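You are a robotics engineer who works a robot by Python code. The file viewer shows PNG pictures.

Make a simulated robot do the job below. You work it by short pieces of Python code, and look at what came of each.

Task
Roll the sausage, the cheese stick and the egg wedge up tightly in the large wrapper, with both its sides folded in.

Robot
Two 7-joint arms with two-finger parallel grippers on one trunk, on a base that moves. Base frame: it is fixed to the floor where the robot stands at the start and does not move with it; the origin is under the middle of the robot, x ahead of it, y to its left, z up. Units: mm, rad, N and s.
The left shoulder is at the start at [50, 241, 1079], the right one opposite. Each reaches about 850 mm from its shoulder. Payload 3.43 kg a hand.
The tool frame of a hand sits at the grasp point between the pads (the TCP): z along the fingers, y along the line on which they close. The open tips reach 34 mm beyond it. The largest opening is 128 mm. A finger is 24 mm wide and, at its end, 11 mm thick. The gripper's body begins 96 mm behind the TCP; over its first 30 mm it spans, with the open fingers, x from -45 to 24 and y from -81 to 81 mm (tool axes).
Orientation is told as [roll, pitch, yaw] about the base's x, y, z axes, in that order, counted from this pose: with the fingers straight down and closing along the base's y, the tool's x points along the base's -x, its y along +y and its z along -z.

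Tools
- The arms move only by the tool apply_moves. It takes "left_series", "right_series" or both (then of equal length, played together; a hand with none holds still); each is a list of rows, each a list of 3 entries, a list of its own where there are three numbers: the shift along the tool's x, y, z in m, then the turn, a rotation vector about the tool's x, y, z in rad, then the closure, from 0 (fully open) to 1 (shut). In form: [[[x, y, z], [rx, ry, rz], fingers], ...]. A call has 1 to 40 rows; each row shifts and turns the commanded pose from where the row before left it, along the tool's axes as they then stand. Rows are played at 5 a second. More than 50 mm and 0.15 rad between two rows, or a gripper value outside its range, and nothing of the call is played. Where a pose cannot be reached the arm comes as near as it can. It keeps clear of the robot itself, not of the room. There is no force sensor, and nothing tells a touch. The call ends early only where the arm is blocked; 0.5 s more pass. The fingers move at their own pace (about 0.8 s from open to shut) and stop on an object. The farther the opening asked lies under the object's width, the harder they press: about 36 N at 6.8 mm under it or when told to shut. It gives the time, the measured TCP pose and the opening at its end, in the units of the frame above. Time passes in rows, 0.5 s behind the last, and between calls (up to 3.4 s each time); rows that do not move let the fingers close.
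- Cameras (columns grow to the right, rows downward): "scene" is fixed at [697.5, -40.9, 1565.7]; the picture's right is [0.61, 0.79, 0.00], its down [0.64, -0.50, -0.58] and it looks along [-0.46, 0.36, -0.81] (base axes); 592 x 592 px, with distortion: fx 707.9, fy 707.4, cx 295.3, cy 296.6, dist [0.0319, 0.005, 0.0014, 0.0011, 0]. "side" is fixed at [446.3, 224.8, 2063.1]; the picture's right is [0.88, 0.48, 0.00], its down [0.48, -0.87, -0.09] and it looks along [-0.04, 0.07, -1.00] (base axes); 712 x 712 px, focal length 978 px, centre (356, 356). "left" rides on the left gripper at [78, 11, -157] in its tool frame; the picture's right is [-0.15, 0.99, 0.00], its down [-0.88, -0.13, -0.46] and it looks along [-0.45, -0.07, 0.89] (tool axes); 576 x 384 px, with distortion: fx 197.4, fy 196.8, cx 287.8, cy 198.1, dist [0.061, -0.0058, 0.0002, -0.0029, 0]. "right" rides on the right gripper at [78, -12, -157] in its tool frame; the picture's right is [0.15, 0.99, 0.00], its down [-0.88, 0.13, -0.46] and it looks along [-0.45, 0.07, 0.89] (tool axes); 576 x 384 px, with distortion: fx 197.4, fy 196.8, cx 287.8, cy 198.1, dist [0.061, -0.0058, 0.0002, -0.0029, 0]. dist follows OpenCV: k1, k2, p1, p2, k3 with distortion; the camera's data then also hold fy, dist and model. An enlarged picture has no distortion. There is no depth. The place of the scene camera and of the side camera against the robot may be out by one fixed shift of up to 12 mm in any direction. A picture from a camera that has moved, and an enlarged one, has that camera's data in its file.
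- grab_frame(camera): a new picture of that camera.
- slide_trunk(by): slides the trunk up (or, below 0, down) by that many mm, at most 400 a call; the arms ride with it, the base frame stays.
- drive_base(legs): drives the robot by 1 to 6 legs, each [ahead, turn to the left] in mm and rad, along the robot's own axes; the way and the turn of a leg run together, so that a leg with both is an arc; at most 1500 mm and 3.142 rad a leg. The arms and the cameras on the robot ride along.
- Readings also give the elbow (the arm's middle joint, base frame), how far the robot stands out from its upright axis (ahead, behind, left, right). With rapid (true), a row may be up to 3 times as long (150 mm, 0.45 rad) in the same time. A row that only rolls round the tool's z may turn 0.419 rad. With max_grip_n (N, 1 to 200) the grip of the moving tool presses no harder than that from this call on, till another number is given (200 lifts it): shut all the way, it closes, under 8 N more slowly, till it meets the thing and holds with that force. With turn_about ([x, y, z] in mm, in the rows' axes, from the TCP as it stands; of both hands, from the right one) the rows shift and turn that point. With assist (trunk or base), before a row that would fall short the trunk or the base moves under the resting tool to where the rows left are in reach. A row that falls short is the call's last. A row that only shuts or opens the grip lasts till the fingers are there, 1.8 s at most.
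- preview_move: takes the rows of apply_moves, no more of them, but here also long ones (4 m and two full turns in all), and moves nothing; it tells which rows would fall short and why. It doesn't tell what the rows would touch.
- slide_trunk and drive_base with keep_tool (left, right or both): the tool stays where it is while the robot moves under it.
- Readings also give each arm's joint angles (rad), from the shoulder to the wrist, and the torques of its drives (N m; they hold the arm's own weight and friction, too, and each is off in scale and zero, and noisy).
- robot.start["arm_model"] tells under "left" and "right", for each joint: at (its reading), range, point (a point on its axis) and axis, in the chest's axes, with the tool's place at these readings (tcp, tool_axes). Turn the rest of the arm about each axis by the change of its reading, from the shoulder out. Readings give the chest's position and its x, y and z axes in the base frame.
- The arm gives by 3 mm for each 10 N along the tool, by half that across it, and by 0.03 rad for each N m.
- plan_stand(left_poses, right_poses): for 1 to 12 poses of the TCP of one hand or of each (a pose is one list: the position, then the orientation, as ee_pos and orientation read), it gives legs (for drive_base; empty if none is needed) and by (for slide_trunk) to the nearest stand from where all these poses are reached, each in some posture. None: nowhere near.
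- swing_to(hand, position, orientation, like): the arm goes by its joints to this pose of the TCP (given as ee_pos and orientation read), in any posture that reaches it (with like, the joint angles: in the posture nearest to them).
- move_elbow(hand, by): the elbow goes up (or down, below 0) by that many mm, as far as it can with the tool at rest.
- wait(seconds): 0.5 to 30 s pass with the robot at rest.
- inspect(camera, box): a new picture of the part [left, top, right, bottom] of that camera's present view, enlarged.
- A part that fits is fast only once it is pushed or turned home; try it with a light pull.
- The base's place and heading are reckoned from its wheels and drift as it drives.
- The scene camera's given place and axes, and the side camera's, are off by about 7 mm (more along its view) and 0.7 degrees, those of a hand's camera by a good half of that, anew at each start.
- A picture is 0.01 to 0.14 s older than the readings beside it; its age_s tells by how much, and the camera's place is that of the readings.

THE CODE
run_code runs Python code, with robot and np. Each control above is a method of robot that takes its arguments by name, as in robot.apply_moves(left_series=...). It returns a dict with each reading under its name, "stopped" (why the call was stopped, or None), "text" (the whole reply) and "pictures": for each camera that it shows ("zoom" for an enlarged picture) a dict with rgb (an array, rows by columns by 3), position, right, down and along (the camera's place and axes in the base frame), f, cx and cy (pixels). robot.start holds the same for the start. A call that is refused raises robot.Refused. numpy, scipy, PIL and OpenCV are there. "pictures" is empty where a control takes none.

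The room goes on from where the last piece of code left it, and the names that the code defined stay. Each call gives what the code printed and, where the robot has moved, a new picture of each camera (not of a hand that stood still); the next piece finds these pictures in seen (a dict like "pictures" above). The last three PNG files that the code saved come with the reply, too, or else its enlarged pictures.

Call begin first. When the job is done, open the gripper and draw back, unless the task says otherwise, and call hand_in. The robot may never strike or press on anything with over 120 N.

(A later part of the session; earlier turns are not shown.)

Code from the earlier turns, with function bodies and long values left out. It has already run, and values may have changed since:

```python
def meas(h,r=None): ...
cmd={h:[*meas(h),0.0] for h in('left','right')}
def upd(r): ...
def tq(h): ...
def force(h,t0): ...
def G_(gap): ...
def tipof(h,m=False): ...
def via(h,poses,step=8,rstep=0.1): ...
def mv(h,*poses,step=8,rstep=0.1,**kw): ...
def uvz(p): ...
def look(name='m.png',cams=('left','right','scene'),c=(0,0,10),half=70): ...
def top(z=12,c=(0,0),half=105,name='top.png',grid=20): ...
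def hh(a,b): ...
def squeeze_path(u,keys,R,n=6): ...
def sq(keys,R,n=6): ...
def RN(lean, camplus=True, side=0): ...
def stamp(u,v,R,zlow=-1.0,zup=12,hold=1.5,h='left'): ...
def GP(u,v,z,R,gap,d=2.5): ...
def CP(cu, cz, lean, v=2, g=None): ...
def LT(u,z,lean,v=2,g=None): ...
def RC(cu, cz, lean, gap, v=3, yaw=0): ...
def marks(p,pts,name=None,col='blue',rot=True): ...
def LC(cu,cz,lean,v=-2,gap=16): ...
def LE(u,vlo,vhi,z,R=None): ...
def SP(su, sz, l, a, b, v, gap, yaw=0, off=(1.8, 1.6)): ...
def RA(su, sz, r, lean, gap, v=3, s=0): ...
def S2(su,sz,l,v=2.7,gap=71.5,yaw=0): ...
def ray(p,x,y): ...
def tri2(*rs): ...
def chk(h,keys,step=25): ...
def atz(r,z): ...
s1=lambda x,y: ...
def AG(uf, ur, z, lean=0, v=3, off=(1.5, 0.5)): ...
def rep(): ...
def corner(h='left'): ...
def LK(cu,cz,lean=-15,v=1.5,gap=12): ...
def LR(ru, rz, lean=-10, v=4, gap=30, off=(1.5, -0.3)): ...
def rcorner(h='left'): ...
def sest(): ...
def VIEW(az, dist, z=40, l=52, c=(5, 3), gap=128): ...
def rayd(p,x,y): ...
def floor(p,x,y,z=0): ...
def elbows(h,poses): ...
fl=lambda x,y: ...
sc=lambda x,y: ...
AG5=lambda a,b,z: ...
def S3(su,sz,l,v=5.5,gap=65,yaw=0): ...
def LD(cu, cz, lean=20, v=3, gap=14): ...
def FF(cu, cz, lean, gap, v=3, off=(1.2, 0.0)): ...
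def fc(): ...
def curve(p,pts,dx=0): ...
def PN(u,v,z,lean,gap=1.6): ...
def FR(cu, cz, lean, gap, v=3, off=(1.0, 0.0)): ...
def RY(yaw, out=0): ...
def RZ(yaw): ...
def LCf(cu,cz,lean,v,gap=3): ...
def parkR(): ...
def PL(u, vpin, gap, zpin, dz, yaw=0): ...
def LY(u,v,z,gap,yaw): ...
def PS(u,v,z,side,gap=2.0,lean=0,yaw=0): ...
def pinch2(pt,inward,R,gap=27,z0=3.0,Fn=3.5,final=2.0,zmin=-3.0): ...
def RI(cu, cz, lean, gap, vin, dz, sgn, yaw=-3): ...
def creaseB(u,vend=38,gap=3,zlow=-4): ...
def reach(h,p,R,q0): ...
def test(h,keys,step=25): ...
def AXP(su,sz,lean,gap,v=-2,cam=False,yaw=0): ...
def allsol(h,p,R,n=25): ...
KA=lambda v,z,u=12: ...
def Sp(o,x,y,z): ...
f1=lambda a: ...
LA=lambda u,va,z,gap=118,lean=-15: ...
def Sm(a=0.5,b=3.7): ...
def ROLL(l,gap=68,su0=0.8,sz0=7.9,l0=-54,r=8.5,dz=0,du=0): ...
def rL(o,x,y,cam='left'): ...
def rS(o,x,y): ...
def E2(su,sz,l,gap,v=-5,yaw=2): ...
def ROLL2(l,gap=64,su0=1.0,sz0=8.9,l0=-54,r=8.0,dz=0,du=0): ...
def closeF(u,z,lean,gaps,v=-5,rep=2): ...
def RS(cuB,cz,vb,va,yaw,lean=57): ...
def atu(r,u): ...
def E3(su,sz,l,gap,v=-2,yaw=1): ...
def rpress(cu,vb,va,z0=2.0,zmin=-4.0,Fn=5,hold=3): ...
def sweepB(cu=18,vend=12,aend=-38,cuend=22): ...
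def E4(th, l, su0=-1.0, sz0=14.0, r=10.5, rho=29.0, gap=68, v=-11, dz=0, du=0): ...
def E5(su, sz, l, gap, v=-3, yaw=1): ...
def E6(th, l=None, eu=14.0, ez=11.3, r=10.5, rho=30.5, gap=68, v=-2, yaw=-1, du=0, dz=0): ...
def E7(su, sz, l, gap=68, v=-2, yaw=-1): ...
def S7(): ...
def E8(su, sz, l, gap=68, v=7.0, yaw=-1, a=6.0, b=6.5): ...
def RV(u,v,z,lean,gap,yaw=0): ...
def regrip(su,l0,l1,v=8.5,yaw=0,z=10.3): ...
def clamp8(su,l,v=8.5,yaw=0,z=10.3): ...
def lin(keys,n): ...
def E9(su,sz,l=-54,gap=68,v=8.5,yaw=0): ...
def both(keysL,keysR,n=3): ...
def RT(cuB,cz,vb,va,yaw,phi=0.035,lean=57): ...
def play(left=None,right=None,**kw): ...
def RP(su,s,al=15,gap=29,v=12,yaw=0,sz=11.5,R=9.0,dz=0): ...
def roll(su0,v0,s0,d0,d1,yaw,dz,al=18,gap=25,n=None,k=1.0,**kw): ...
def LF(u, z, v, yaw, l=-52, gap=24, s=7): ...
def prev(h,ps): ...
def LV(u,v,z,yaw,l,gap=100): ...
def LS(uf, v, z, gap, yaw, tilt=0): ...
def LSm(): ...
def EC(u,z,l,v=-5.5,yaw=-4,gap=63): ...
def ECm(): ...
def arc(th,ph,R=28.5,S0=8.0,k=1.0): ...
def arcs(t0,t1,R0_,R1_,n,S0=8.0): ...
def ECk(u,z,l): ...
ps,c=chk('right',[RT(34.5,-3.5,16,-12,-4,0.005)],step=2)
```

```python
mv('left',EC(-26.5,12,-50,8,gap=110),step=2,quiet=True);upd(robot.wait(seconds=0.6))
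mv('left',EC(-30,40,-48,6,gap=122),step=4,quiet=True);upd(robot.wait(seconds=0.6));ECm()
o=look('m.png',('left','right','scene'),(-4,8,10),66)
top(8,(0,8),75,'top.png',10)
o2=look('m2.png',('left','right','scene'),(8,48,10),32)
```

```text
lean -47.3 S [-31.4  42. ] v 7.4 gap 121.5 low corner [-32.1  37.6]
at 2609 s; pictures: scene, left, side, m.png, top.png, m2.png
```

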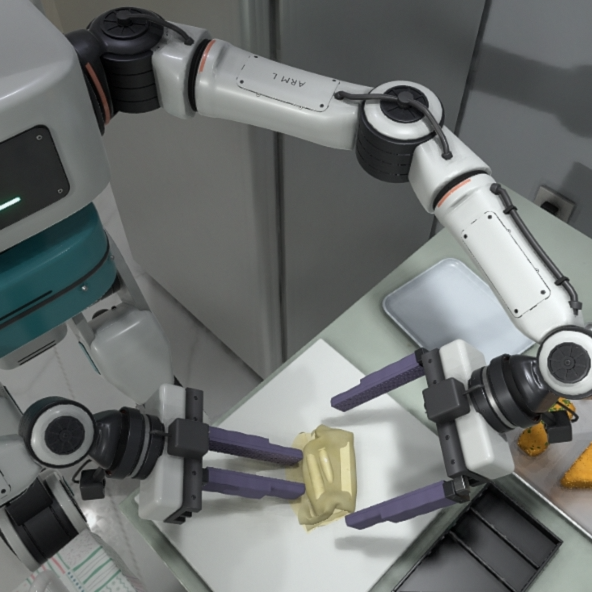

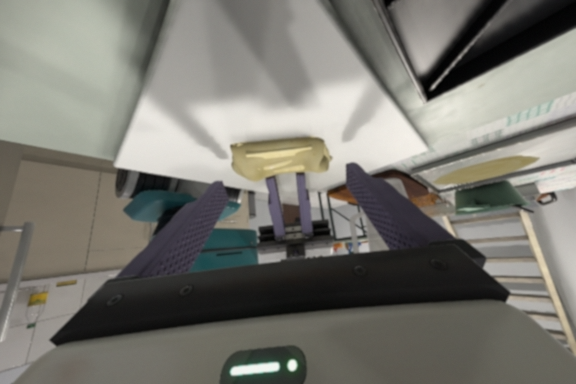

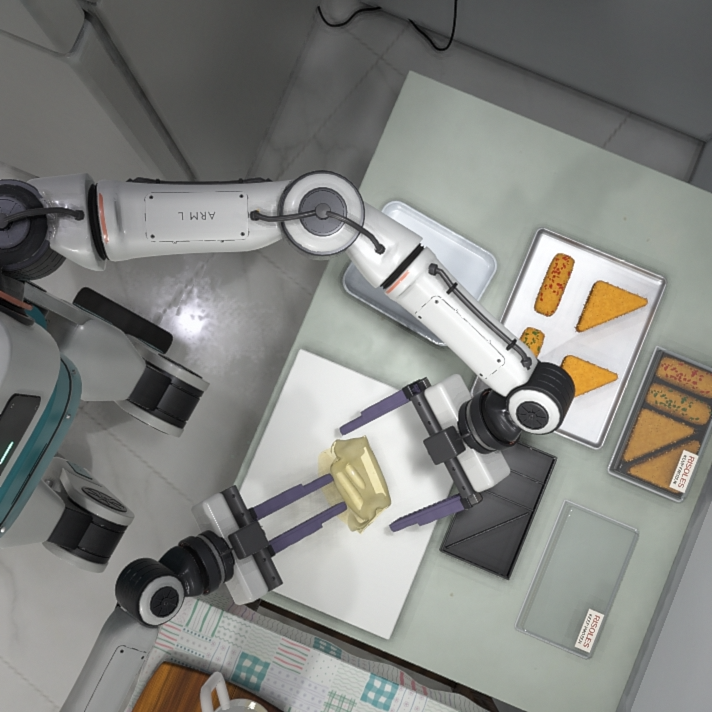

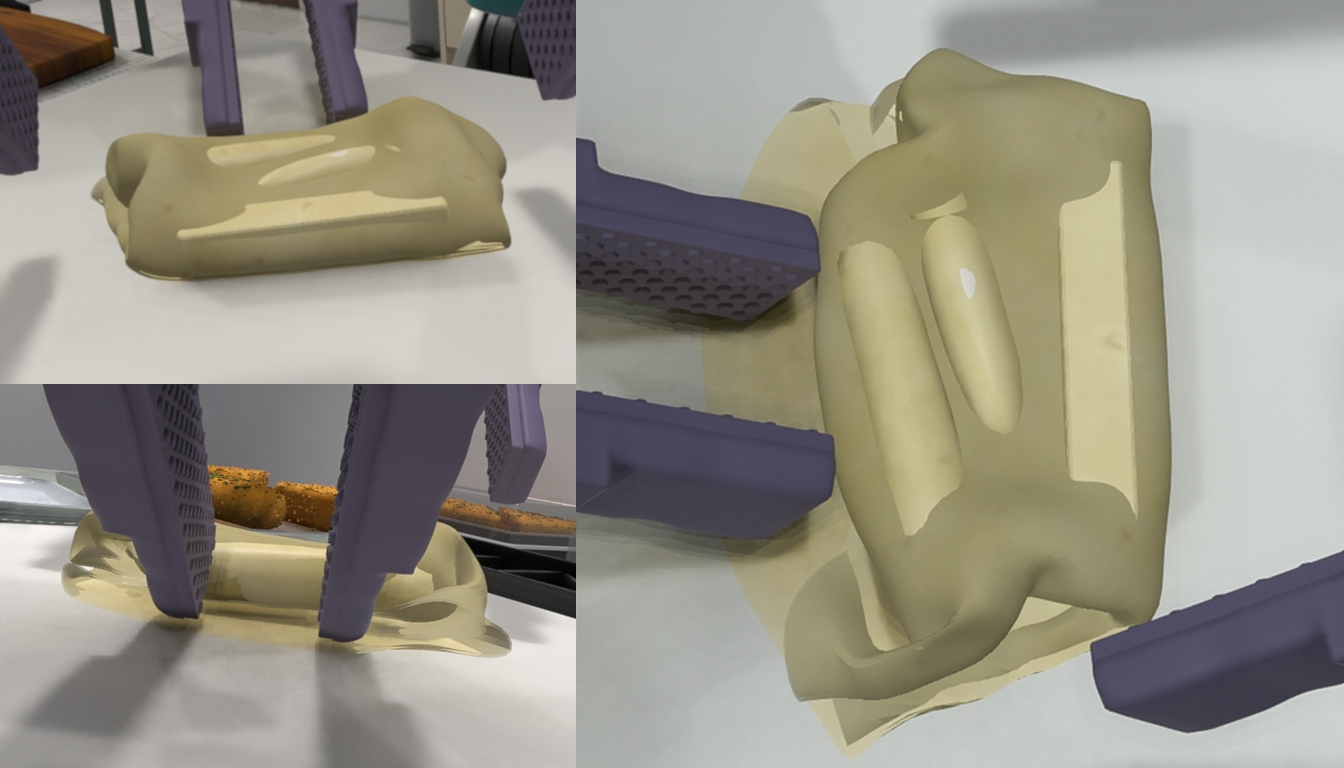

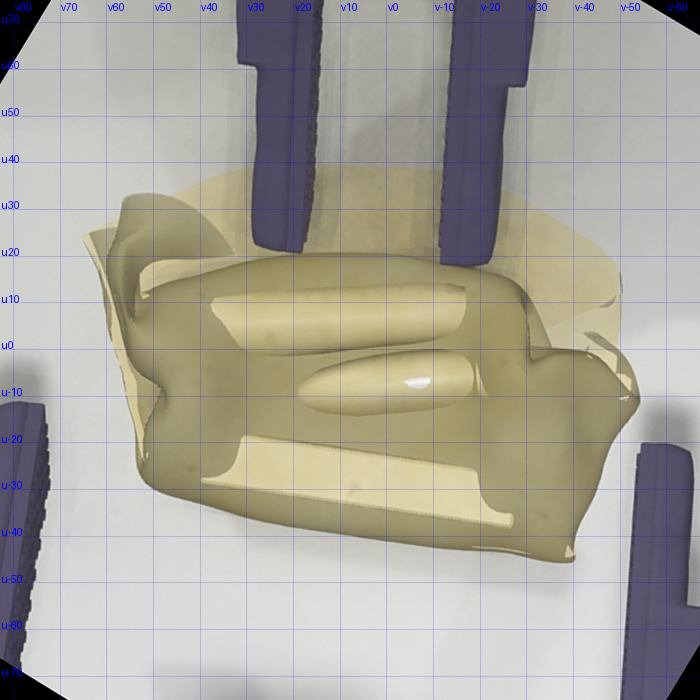

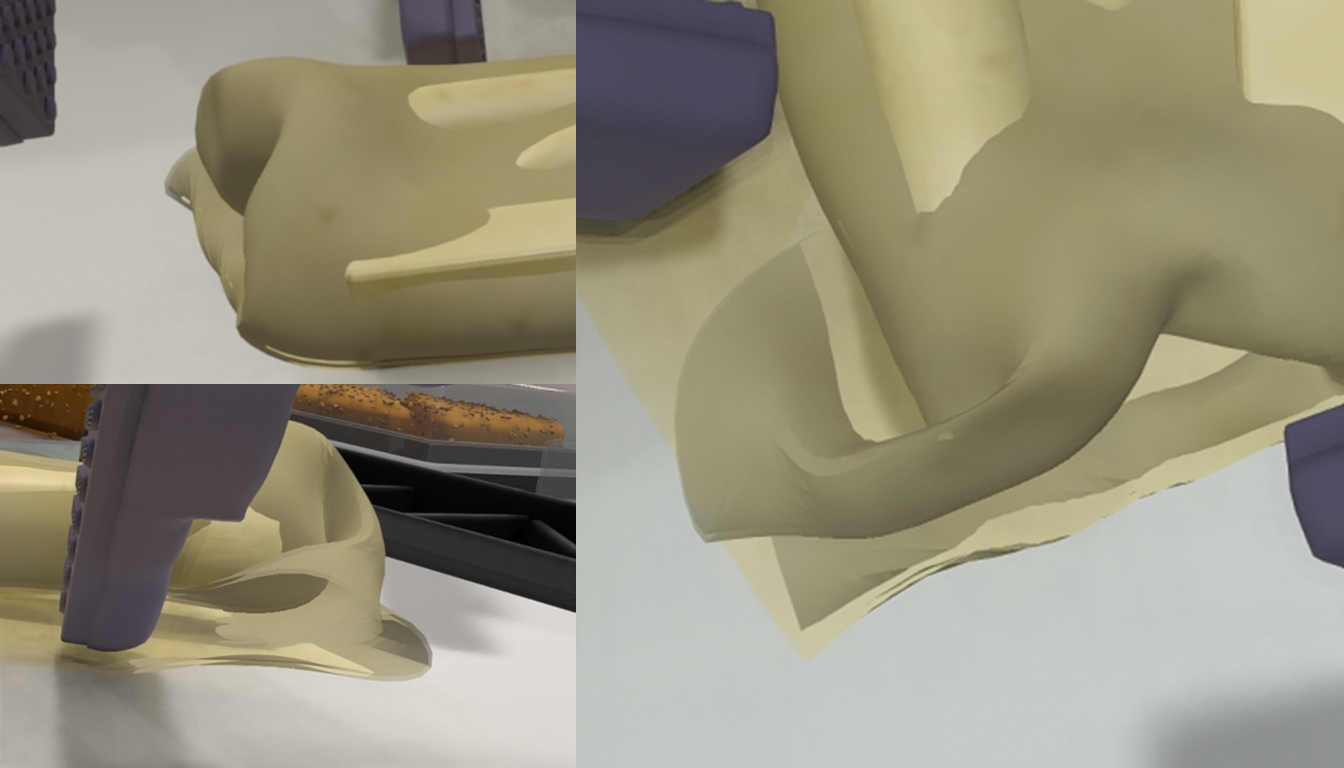

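```python
K=lin([(34.5,-3.5,16,-12,-4,0.005),(35.5,5,16,-12,-4,0.0)],3)+lin([(35.5,5,16,-12,-4,0.0),(72,12,20,-20,-8,0.0)],6)
play(right=[RT(*k) for k in K],quiet=True)
keys=[LV(-40,0,62,-8,-30,90),LV(-20,0,65,35,-10,80),LS(25,-2,50,80,-7),LS(25,-2,24,80,-7)]
ps,c=chk('left',keys,step=12); print(c,prev('left',ps))
play(left=ps,quiet=True,minhh=5,max_grip_n=5); upd(robot.wait(seconds=0.6));LSm()
for uf,cu in ((21,33),(20,33),(19,33),(21,36)):
    print(uf,cu,[round(float(hh(LS(uf,-1.5,1,76,-7,t),RT(cu,-3.8,17,-21,-7,0.015))),1) for t in (0,-5,-10,5)])
o=look('m.png',cams=('left','right','scene'),c=(0,0,12),half=70)
```

```text
(255, 19, 182, 102) every row is in reach
front pad [22.   1.7 26.8] rear pad [-55.7  10.7  27.4] gap 78.2
21 33 [5.3, 5.3, 5.6, 5.3]
20 33 [5.4, 5.5, 5.9, 5.4]
19 33 [5.5, 5.6, 6.2, 5.5]
21 36 [5.7, 5.8, 6.6, 5.7]
at 2617 s; pictures: scene, right, left, side, m.png
```

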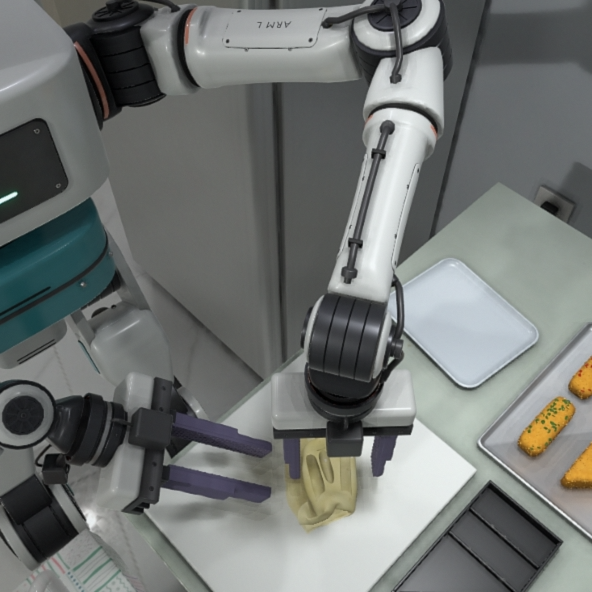

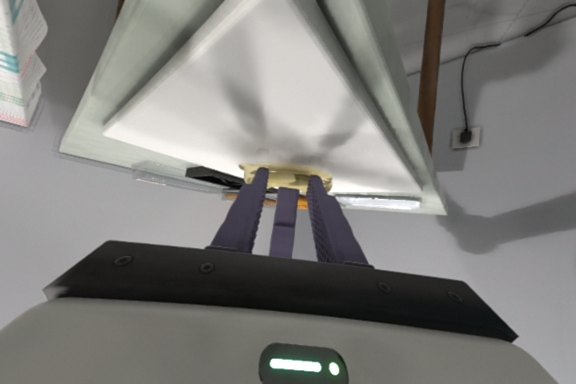

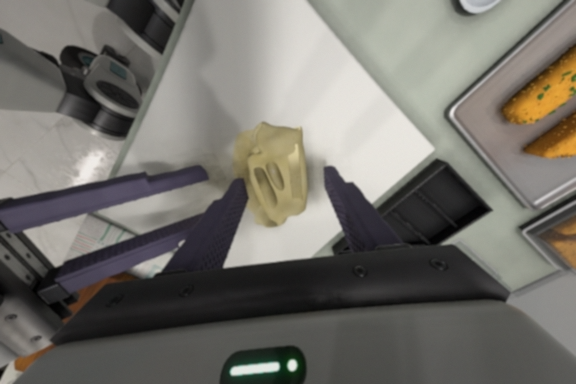

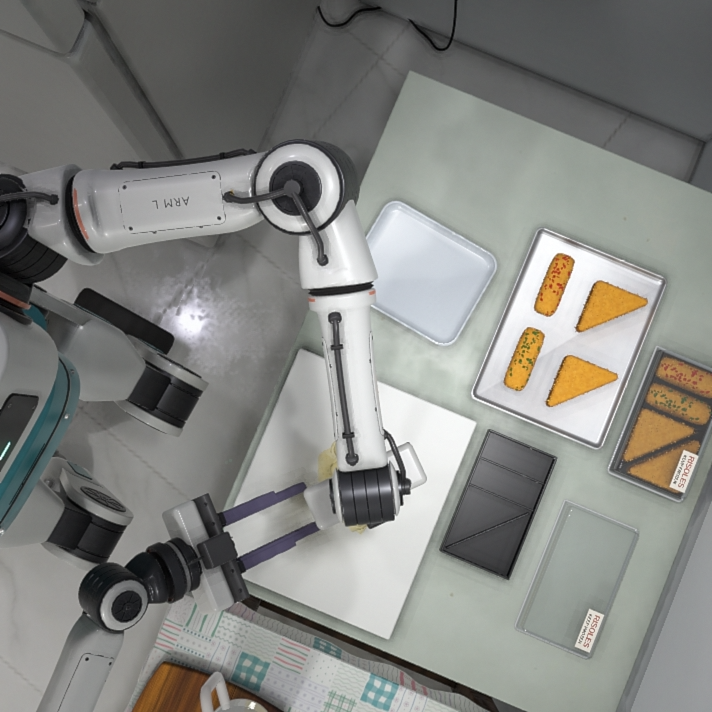

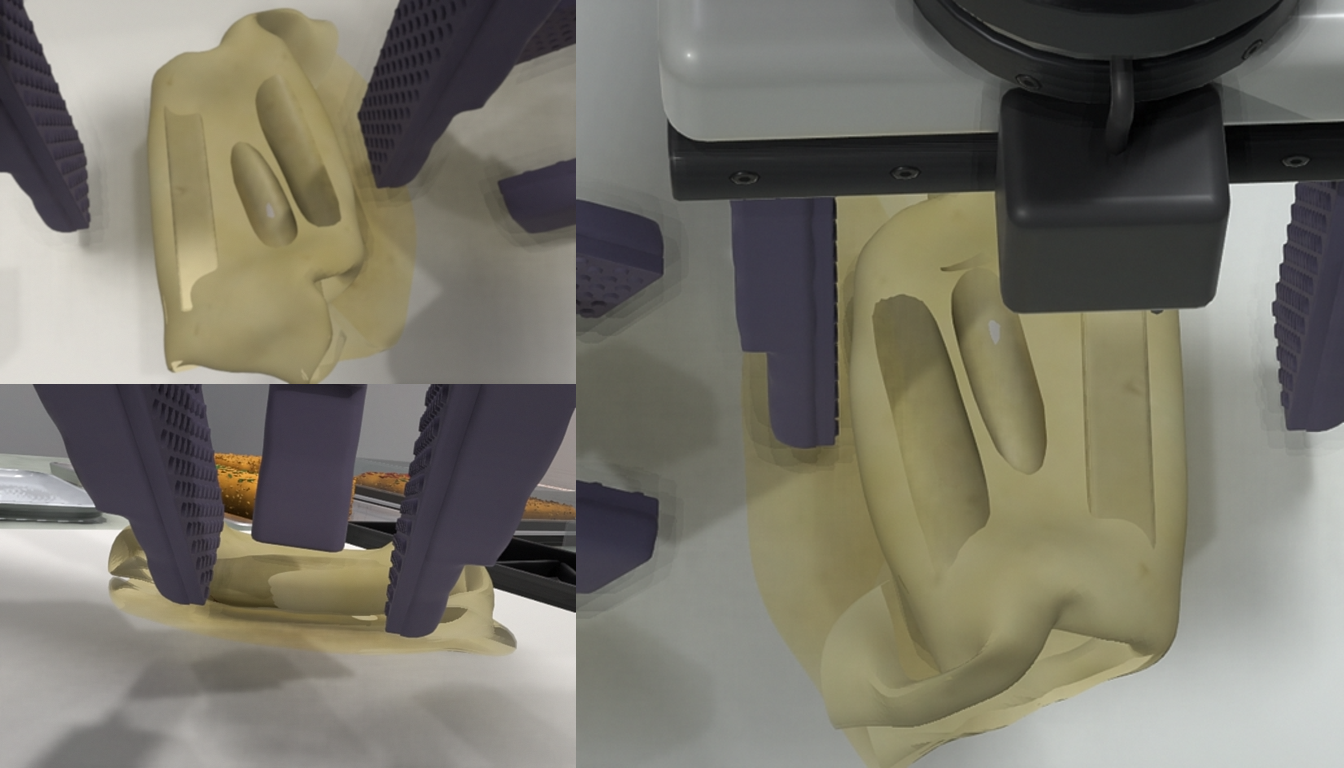

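```python
mv('left',LS(26,-2,8,80,-7),step=3,quiet=True); upd(robot.wait(seconds=0.5)); LSm()
mv('left',LS(25,-2,2.5,80,-7),step=1.5,quiet=True); upd(robot.wait(seconds=0.5)); LSm()
mv('left',LS(21.5,-1.5,1.5,80,-7),step=1,quiet=True); upd(robot.wait(seconds=0.5)); LSm()
K=lin([(72,12,20,-20,-8,0.0),(50,8,17.5,-21,-7,0.01),(35,3,17.5,-21,-7,0.01)],8)
Rp=[RT(*k) for k in K]
play(right=Rp,quiet=True,minhh=3); upd(robot.wait(seconds=0.6)); t0=tq('right')
print(np.round(uvz(meas('right')[0])-uvz(cmd['right'][0]),1))
o=look('m.png',cams=('left','right','scene'),c=(10,0,10),half=62)
```

```text
front pad [25.4 -0.1  9.4] rear pad [-54.5   9.1  10. ] gap 80.4
front pad [25.9  2.   2.6] rear pad [-54.   11.2   3.2] gap 80.4
front pad [20.3  0.5  4.1] rear pad [-59.6   9.7   4.7] gap 80.4
[-1.3  1.4  3.6]
at 2626 s; pictures: scene, right, left, side, m.png
```

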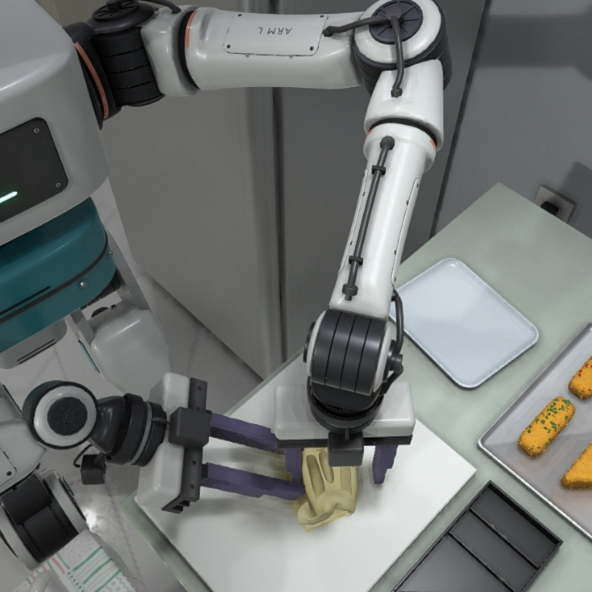

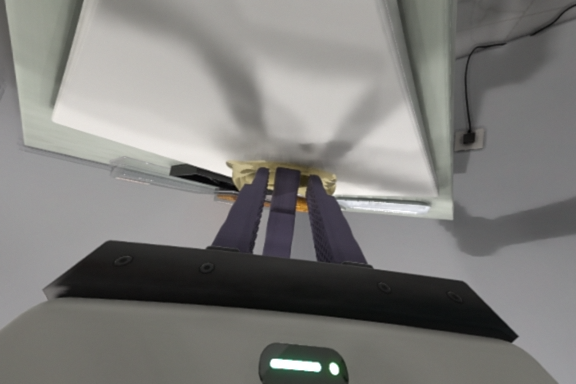

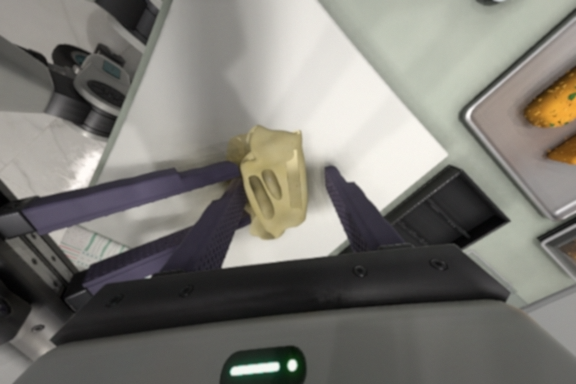

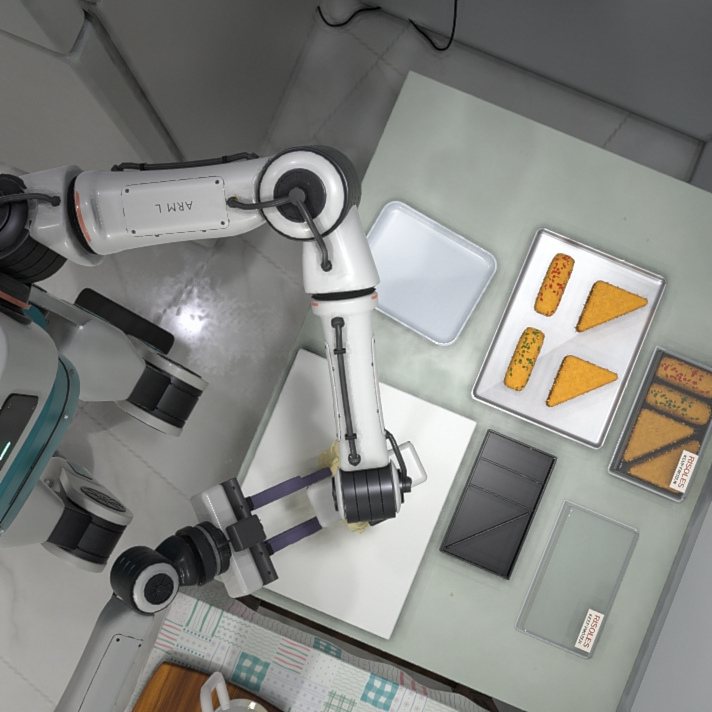

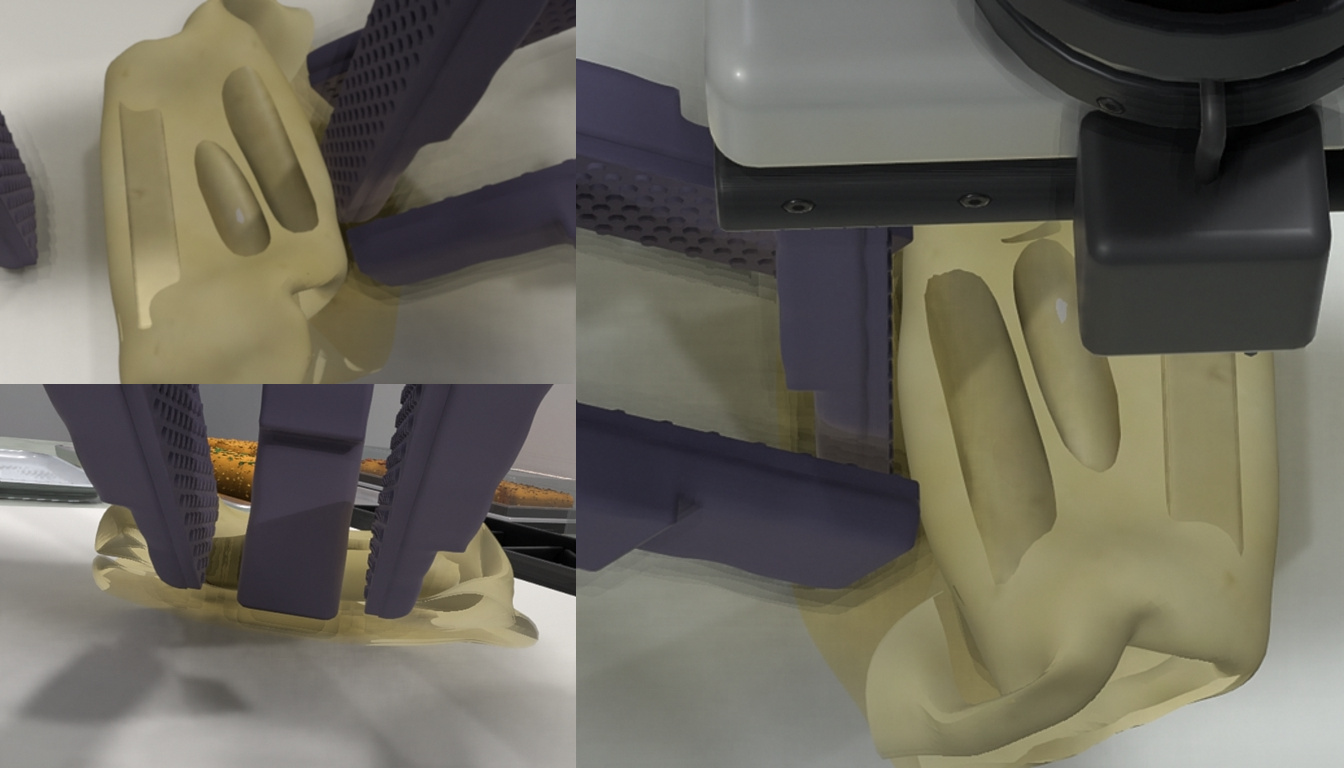

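```python
mv('left',LS(21,-1.5,0.8,80,-7),step=1,quiet=True)
K=lin([(35,3,17.5,-21,-7,0.01),(33,-3.8,17.5,-21,-7,0.015)],4)+[(33,-3.8,17.5,-21,-7,0.015)]*2+lin([(33,-3.8,17.5,-21,-7,0.015),(42.5,-3.8,16.5,-22,-6,0.015)],8)
play(right=[RT(*k) for k in K],quiet=True,minhh=0); upd(robot.wait(seconds=0.6))
print(np.round(uvz(meas('right')[0])-uvz(cmd['right'][0]),1),np.round(force('right',t0),1)); LSm()
o=look('m.png',cams=('left','right','scene'),c=(10,0,10),half=62)
```

```text
[-4.8  0.8  4.9] [-1.9 -1.4 -6. ]
front pad [22.4  0.6  2.5] rear pad [-57.5   9.8   3.1] gap 80.5
at 2630 s; pictures: scene, right, side, m.png
```

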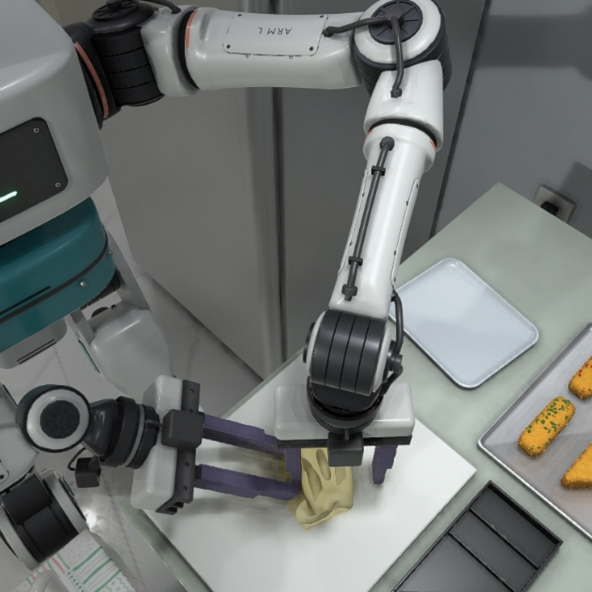

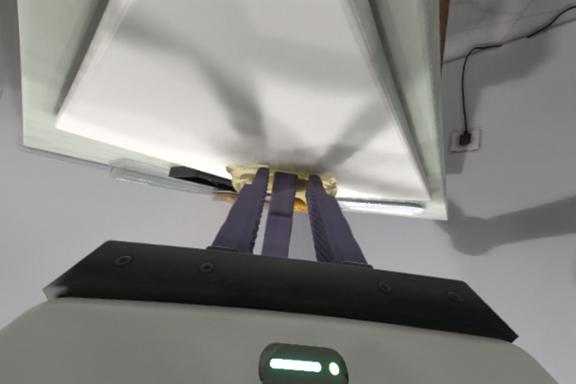

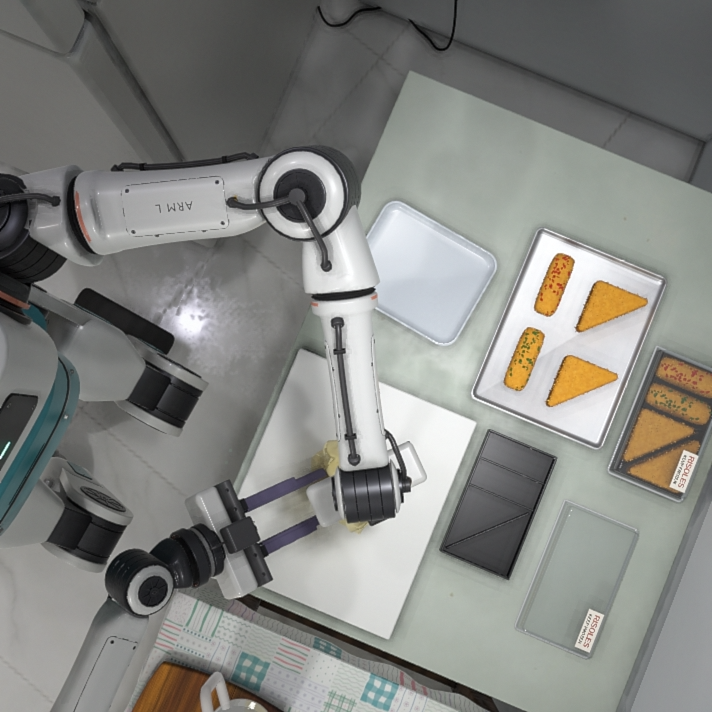

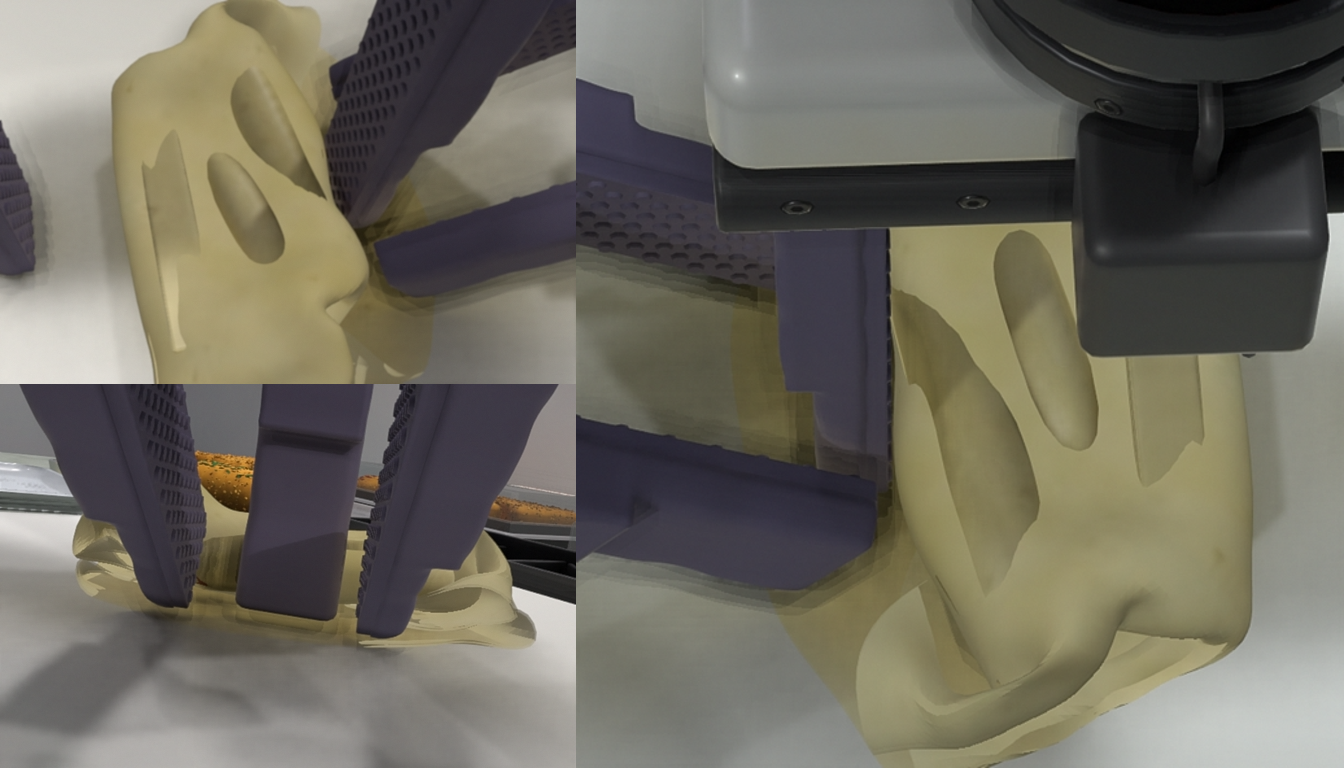

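```python
mv('left',LS(20,-1.5,0.8,80,-7),step=1,quiet=True)
K=lin([(42.5,-3.8,16.5,-22,-6,0.015),(54,-4.2,15,-23.5,-7.5,0.012)],11)
play(right=[RT(*k) for k in K],quiet=True,minhh=0); upd(robot.wait(seconds=0.6))
print(np.round(uvz(meas('right')[0])-uvz(cmd['right'][0]),1),np.round(force('right',t0),1)); LSm()
o=look('m.png',cams=('left','right','scene'),c=(10,0,10),half=62)
```

```text
[-4.7 -0.1  6.8] [-1.7 -0.9 -6.3]
front pad [21.   2.1  3.3] rear pad [-59.   11.3   3.9] gap 80.5
at 2634 s; pictures: scene, right, side, m.png
```

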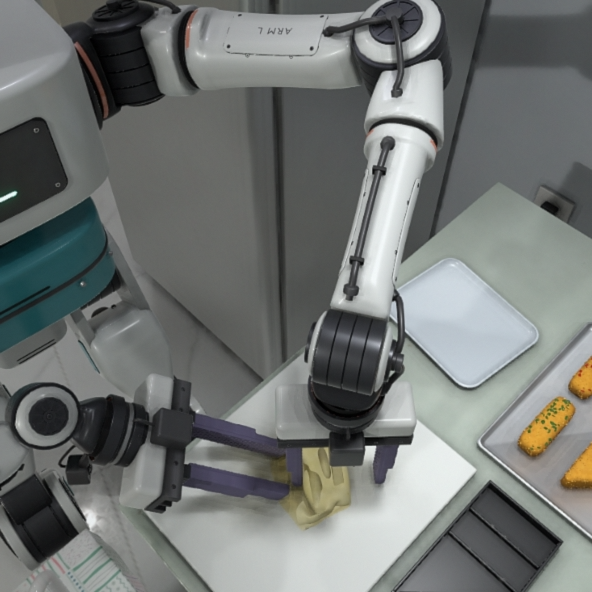

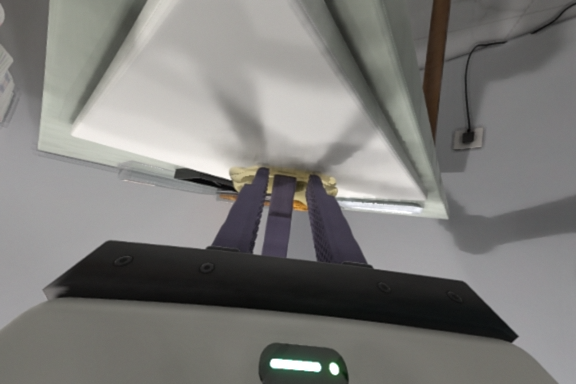

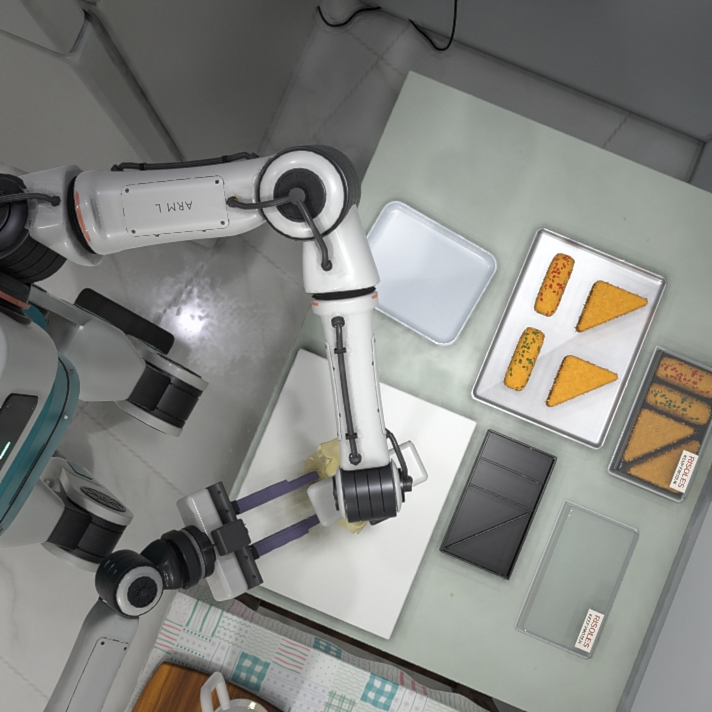

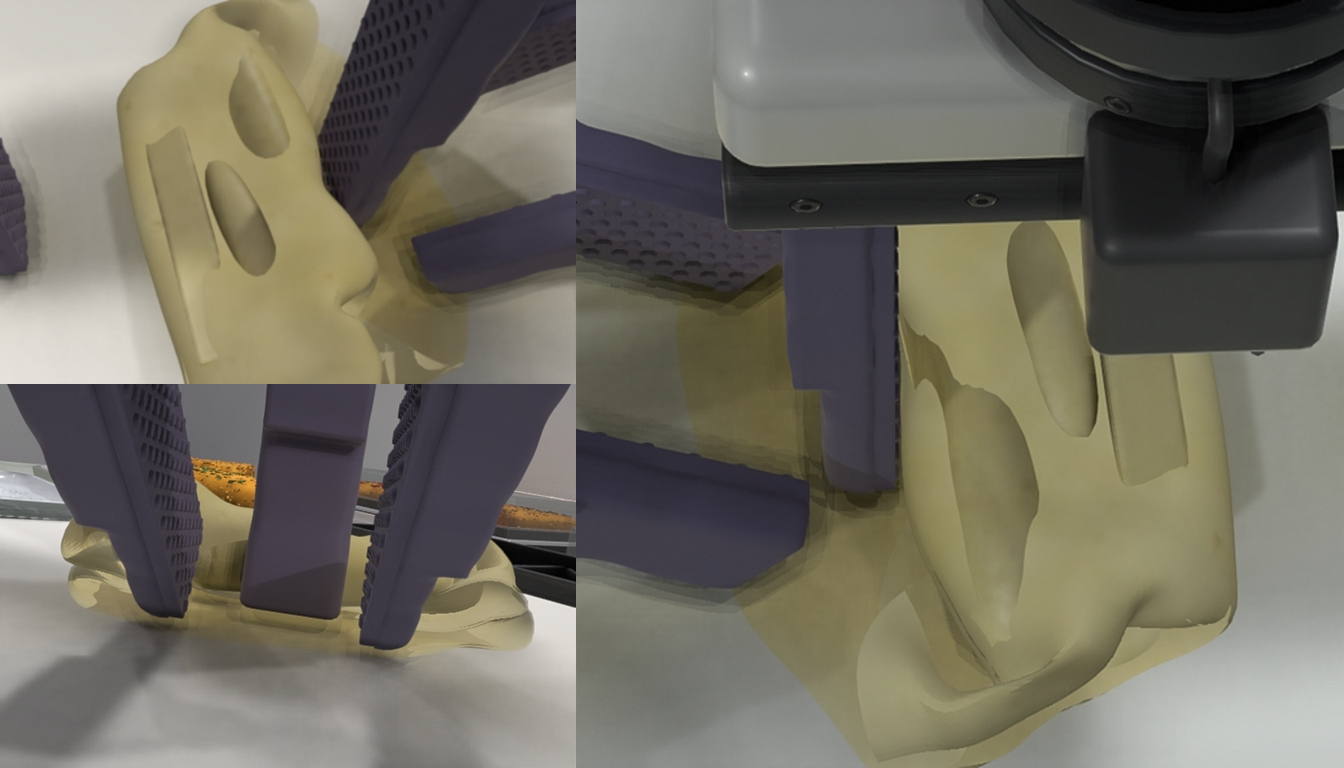

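```python
for nm,x,y,z in (('tail',678,340,1),('tail',742,600,1),('Bcorner',872,765,1),('ear',862,660,6),('rearB',1237,600,8),('rear',1208,380,8),('cheeseB',1155,475,14),('cheese',1135,360,14),('sausB',1000,635,15),('saus',995,450,19),('front',905,500,9),('egg',1055,330,18)):
    print('S',nm,np.round(atz(rS(o,x,y),z),1))
for nm,x,y,z in (('tail',450,165,1),('tail',468,310,1),('Acorner',462,365,4),('rear',122,140,8),('rear',185,380,8),('cheeseB',166,135,14),('cheeseA',203,358,14),('frontA',378,270,9),('sausB',248,55,16),('front',312,130,9),('egg',240,218,18)):
    print('L',nm,np.round(atz(rL(o,x,y,'left'),z),1))
top(8,(10,5),80,'top.png',10)
```

```text
S tail [ 54.3 -18.3   1. ]
S tail [49.6 26.4  1. ]
S Bcorner [33.  55.3  1. ]
S ear [32.4 40.4  6. ]
S rearB [-27.4  40.2   8. ]
S rear [-29.7   3.8   8. ]
S cheeseB [-17.6  20.4  14. ]
S cheese [-17.9   1.1  14. ]
S sausB [11.  42.6 15. ]
S saus [ 7.3 14.6 19. ]
S front [22.  16.9  9. ]
S egg [-5.6 -4.2 18. ]
L tail [59.5 -1.   1. ]
L tail [ 46.3 -40.7   1. ]
L Acorner [ 37.5 -53.4   4. ]
L rear [-29.1  27.7   8. ]
L rear [-29.6 -39.9   8. ]
L cheeseB [-17.6  22.8  14. ]
L cheeseA [-24.5 -37.1  14. ]
L frontA [ 25.1 -26.5   9. ]
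L sausB [11.4 40.6 16. ]
L front [22.9 16.2  9. ]
L egg [-6.2 -7.1 18. ]
at 2634 s; pictures: top.png
```

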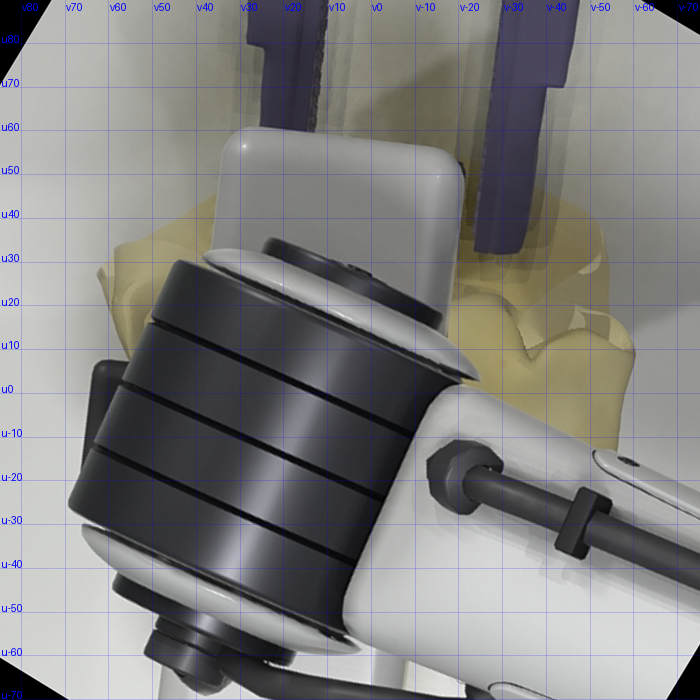

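```python
mv('left',LS(20,-2,0.6,80,-3),step=1,rstep=0.02,quiet=True)
K=lin([(54,-4.2,15,-23.5,-7.5,0.012),(62,-4.2,15,-23.5,-9,0.012)],8)
play(right=[RT(*k) for k in K],quiet=True,minhh=0); upd(robot.wait(seconds=0.6))
print(np.round(uvz(meas('right')[0])-uvz(cmd['right'][0]),1),np.round(force('right',t0),1)); LSm()
o=look('m.png',cams=('left','right','scene'),c=(12,0,10),half=68)
```

```text
[-4.5  0.4  6.4] [-1.7 -1.6 -6.4]
front pad [19.5 -0.4  3.3] rear pad [-60.9   3.5   3.7] gap 80.5
at 2638 s; pictures: scene, right, left, side, m.png
```

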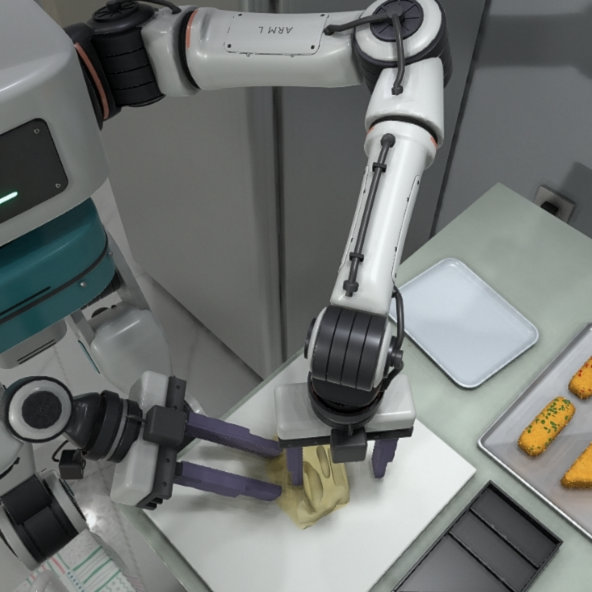

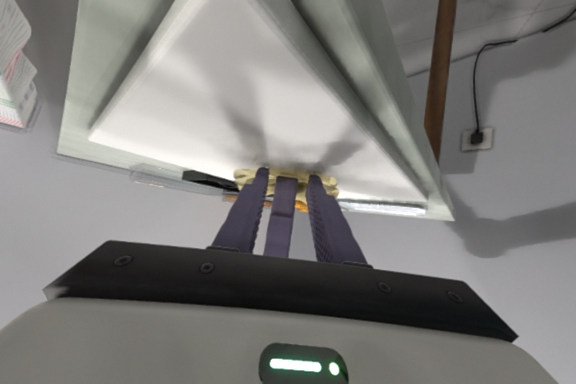

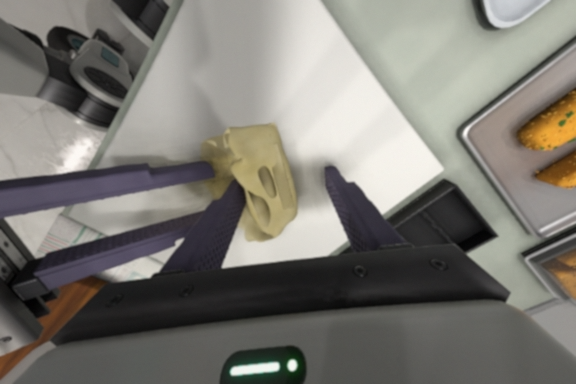

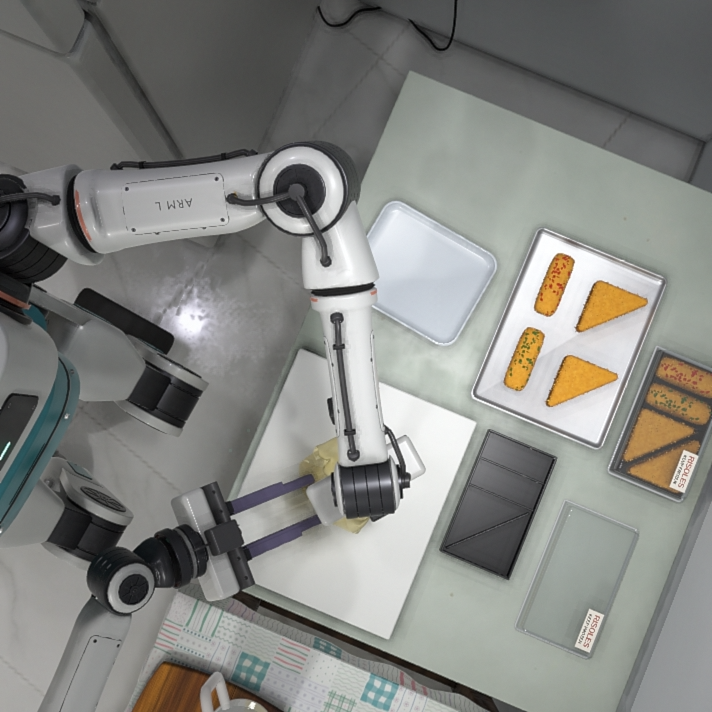

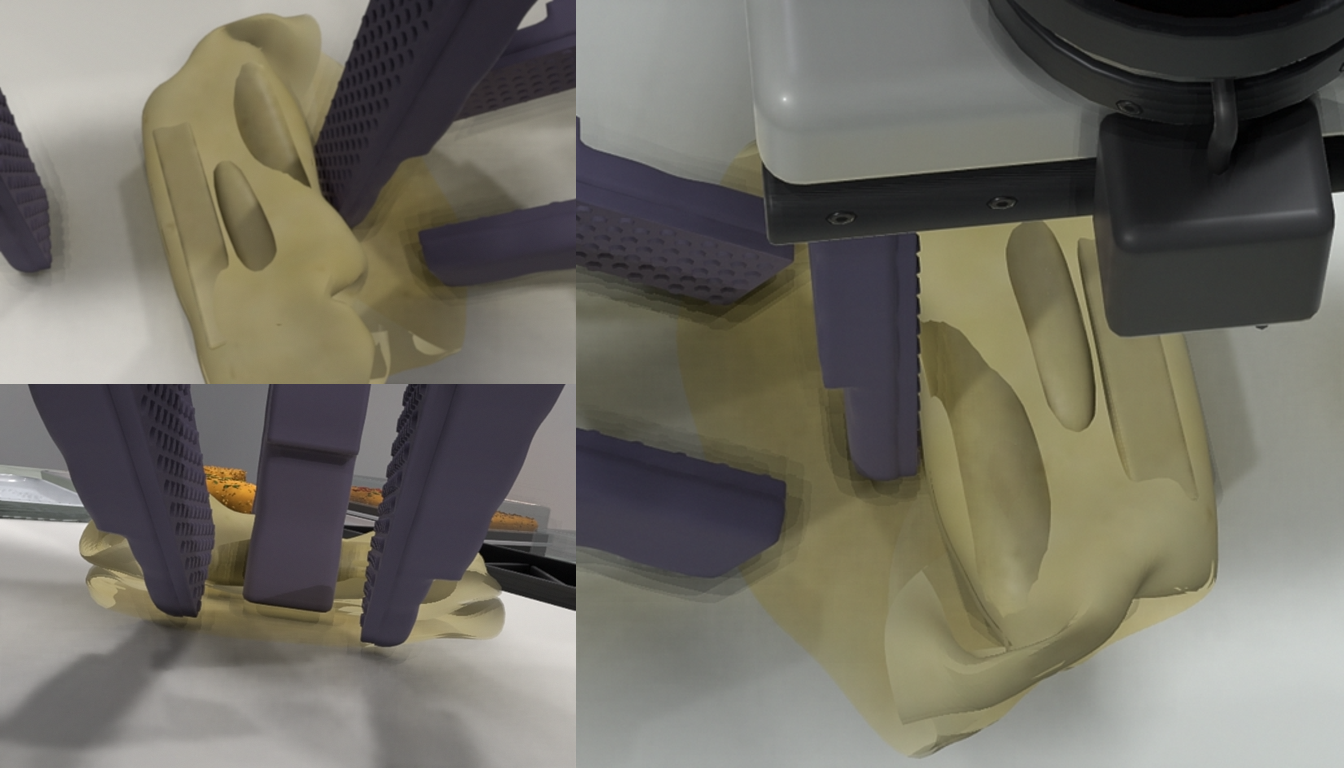

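```python
for nm,x,y,z in (('tail',678,345,1),('tail',690,440,1),('tail',752,595,1),('Bcorner',915,757,1),('ear',886,650,6),('rearB',1216,590,8),('rear',1190,345,8),('cheeseB',1160,478,14),('cheese',1135,360,14),('cheeseBend',1193,497,14),('sausB',1012,610,15),('saus',1010,450,19),('front',935,490,9),('egg',1052,330,18),('pinB',715,578,1.5)):
    print('S',nm,np.round(atz(rS(o,x,y),z),1))
for nm,x,y,z in (('tail',428,157,1),('tail',466,300,1),('Acorner',462,350,4),('rear',143,140,8),('rear',180,310,8),('cheeseB',174,128,14),('cheeseA',205,345,14),('frontA',367,265,9),('sausB',252,63,16),('front',312,130,9),('egg',245,215,18)):
    print('L',nm,np.round(atz(rL(o,x,y,'left'),z),1))
top(8,(10,5),80,'top.png',10)
```

```text
S tail [ 60.7 -19.    1. ]
S tail [60.7 -1.2  1. ]
S tail [53.5 28.1  1. ]
S Bcorner [29.7 59.8  1. ]
S ear [32.2 42.6  6. ]
S rearB [-25.3  41.3   8. ]
S rear [-29.1  -2.9   8. ]
S cheeseB [-18.7  22.5  14. ]
S cheese [-18.3   0.8  14. ]
S cheeseBend [-23.7  26.7  14. ]
S sausB [10.5 42.  15. ]
S saus [ 6.6 15.6 19. ]
S front [19.8 17.1  9. ]
S egg [-4.4 -5.2 18. ]
S pinB [59.4 24.3  1.5]
L tail [60.4  6.2  1. ]
L tail [ 54.3 -39.5   1. ]
L Acorner [ 46.6 -52.8   4. ]
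L rear [-27.3  26.2   8. ]
L rear [-26.4 -28.3   8. ]
L cheeseB [-17.7  25.1  14. ]
L cheeseA [-22.1 -40.   14. ]
L frontA [ 27.4 -26.2   9. ]
L sausB [10.8 42.3 16. ]
L front [24.7 18.8  9. ]
L egg [-4.1 -8.3 18. ]
at 2638 s; pictures: top.png
```

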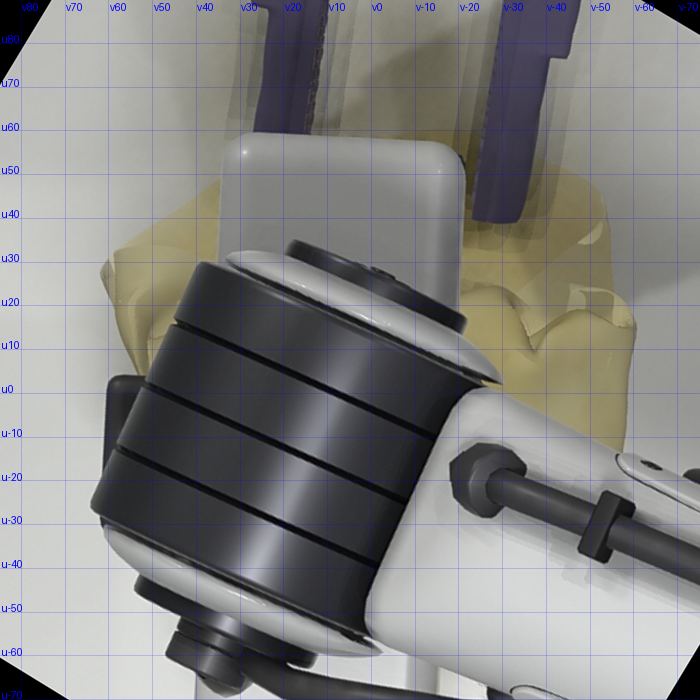

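```python
tl=tq('left')
mv('left',LS(19.5,-2,-3.0,80,-3,2),step=1,rstep=0.02,quiet=True);upd(robot.wait(seconds=0.5));LSm();print(force('left',tl).round(1))
K=lin([(62,-4.2,15,-23.5,-9,0.012),(59,4,15,-23.5,-9,0.005)],4)+lin([(59,4,15,-23.5,-9,0.005),(40,3,17.5,-22,-2,0.005)],7)
Rp=[RT(*k) for k in K]
pm,Rm=meas('left');Lr=(pm,Rm,G_(80))
print([round(float(hh(Lr,p)),1) for p in Rp],[round(float(hh(Lr,RT(cu,-3.5,17.5,-22,-1,0.008))),1) for cu in (34,30,27)],prev('right',Rp+[RT(28,3,17.5,-22,-1,0.005)]))
play(right=Rp,quiet=True,minhh=2);upd(robot.wait(seconds=0.5))
o=look('m.png',cams=('left','right','scene'),c=(12,0,10),half=68)
```

```text
front pad [20.2  0.6  2.5] rear pad [-60.1   4.4   5.2] gap 80.5
[ 1.6 -0.5 -4.5]
[12.5, 10.5, 8.5, 6.8, 5.5, 4.5, 3.9, 3.7, 3.9, 4.1, 4.4] [4.4, 4.2, 4.1] every row is in reach
at 2642 s; pictures: scene, right, side, m.png
```

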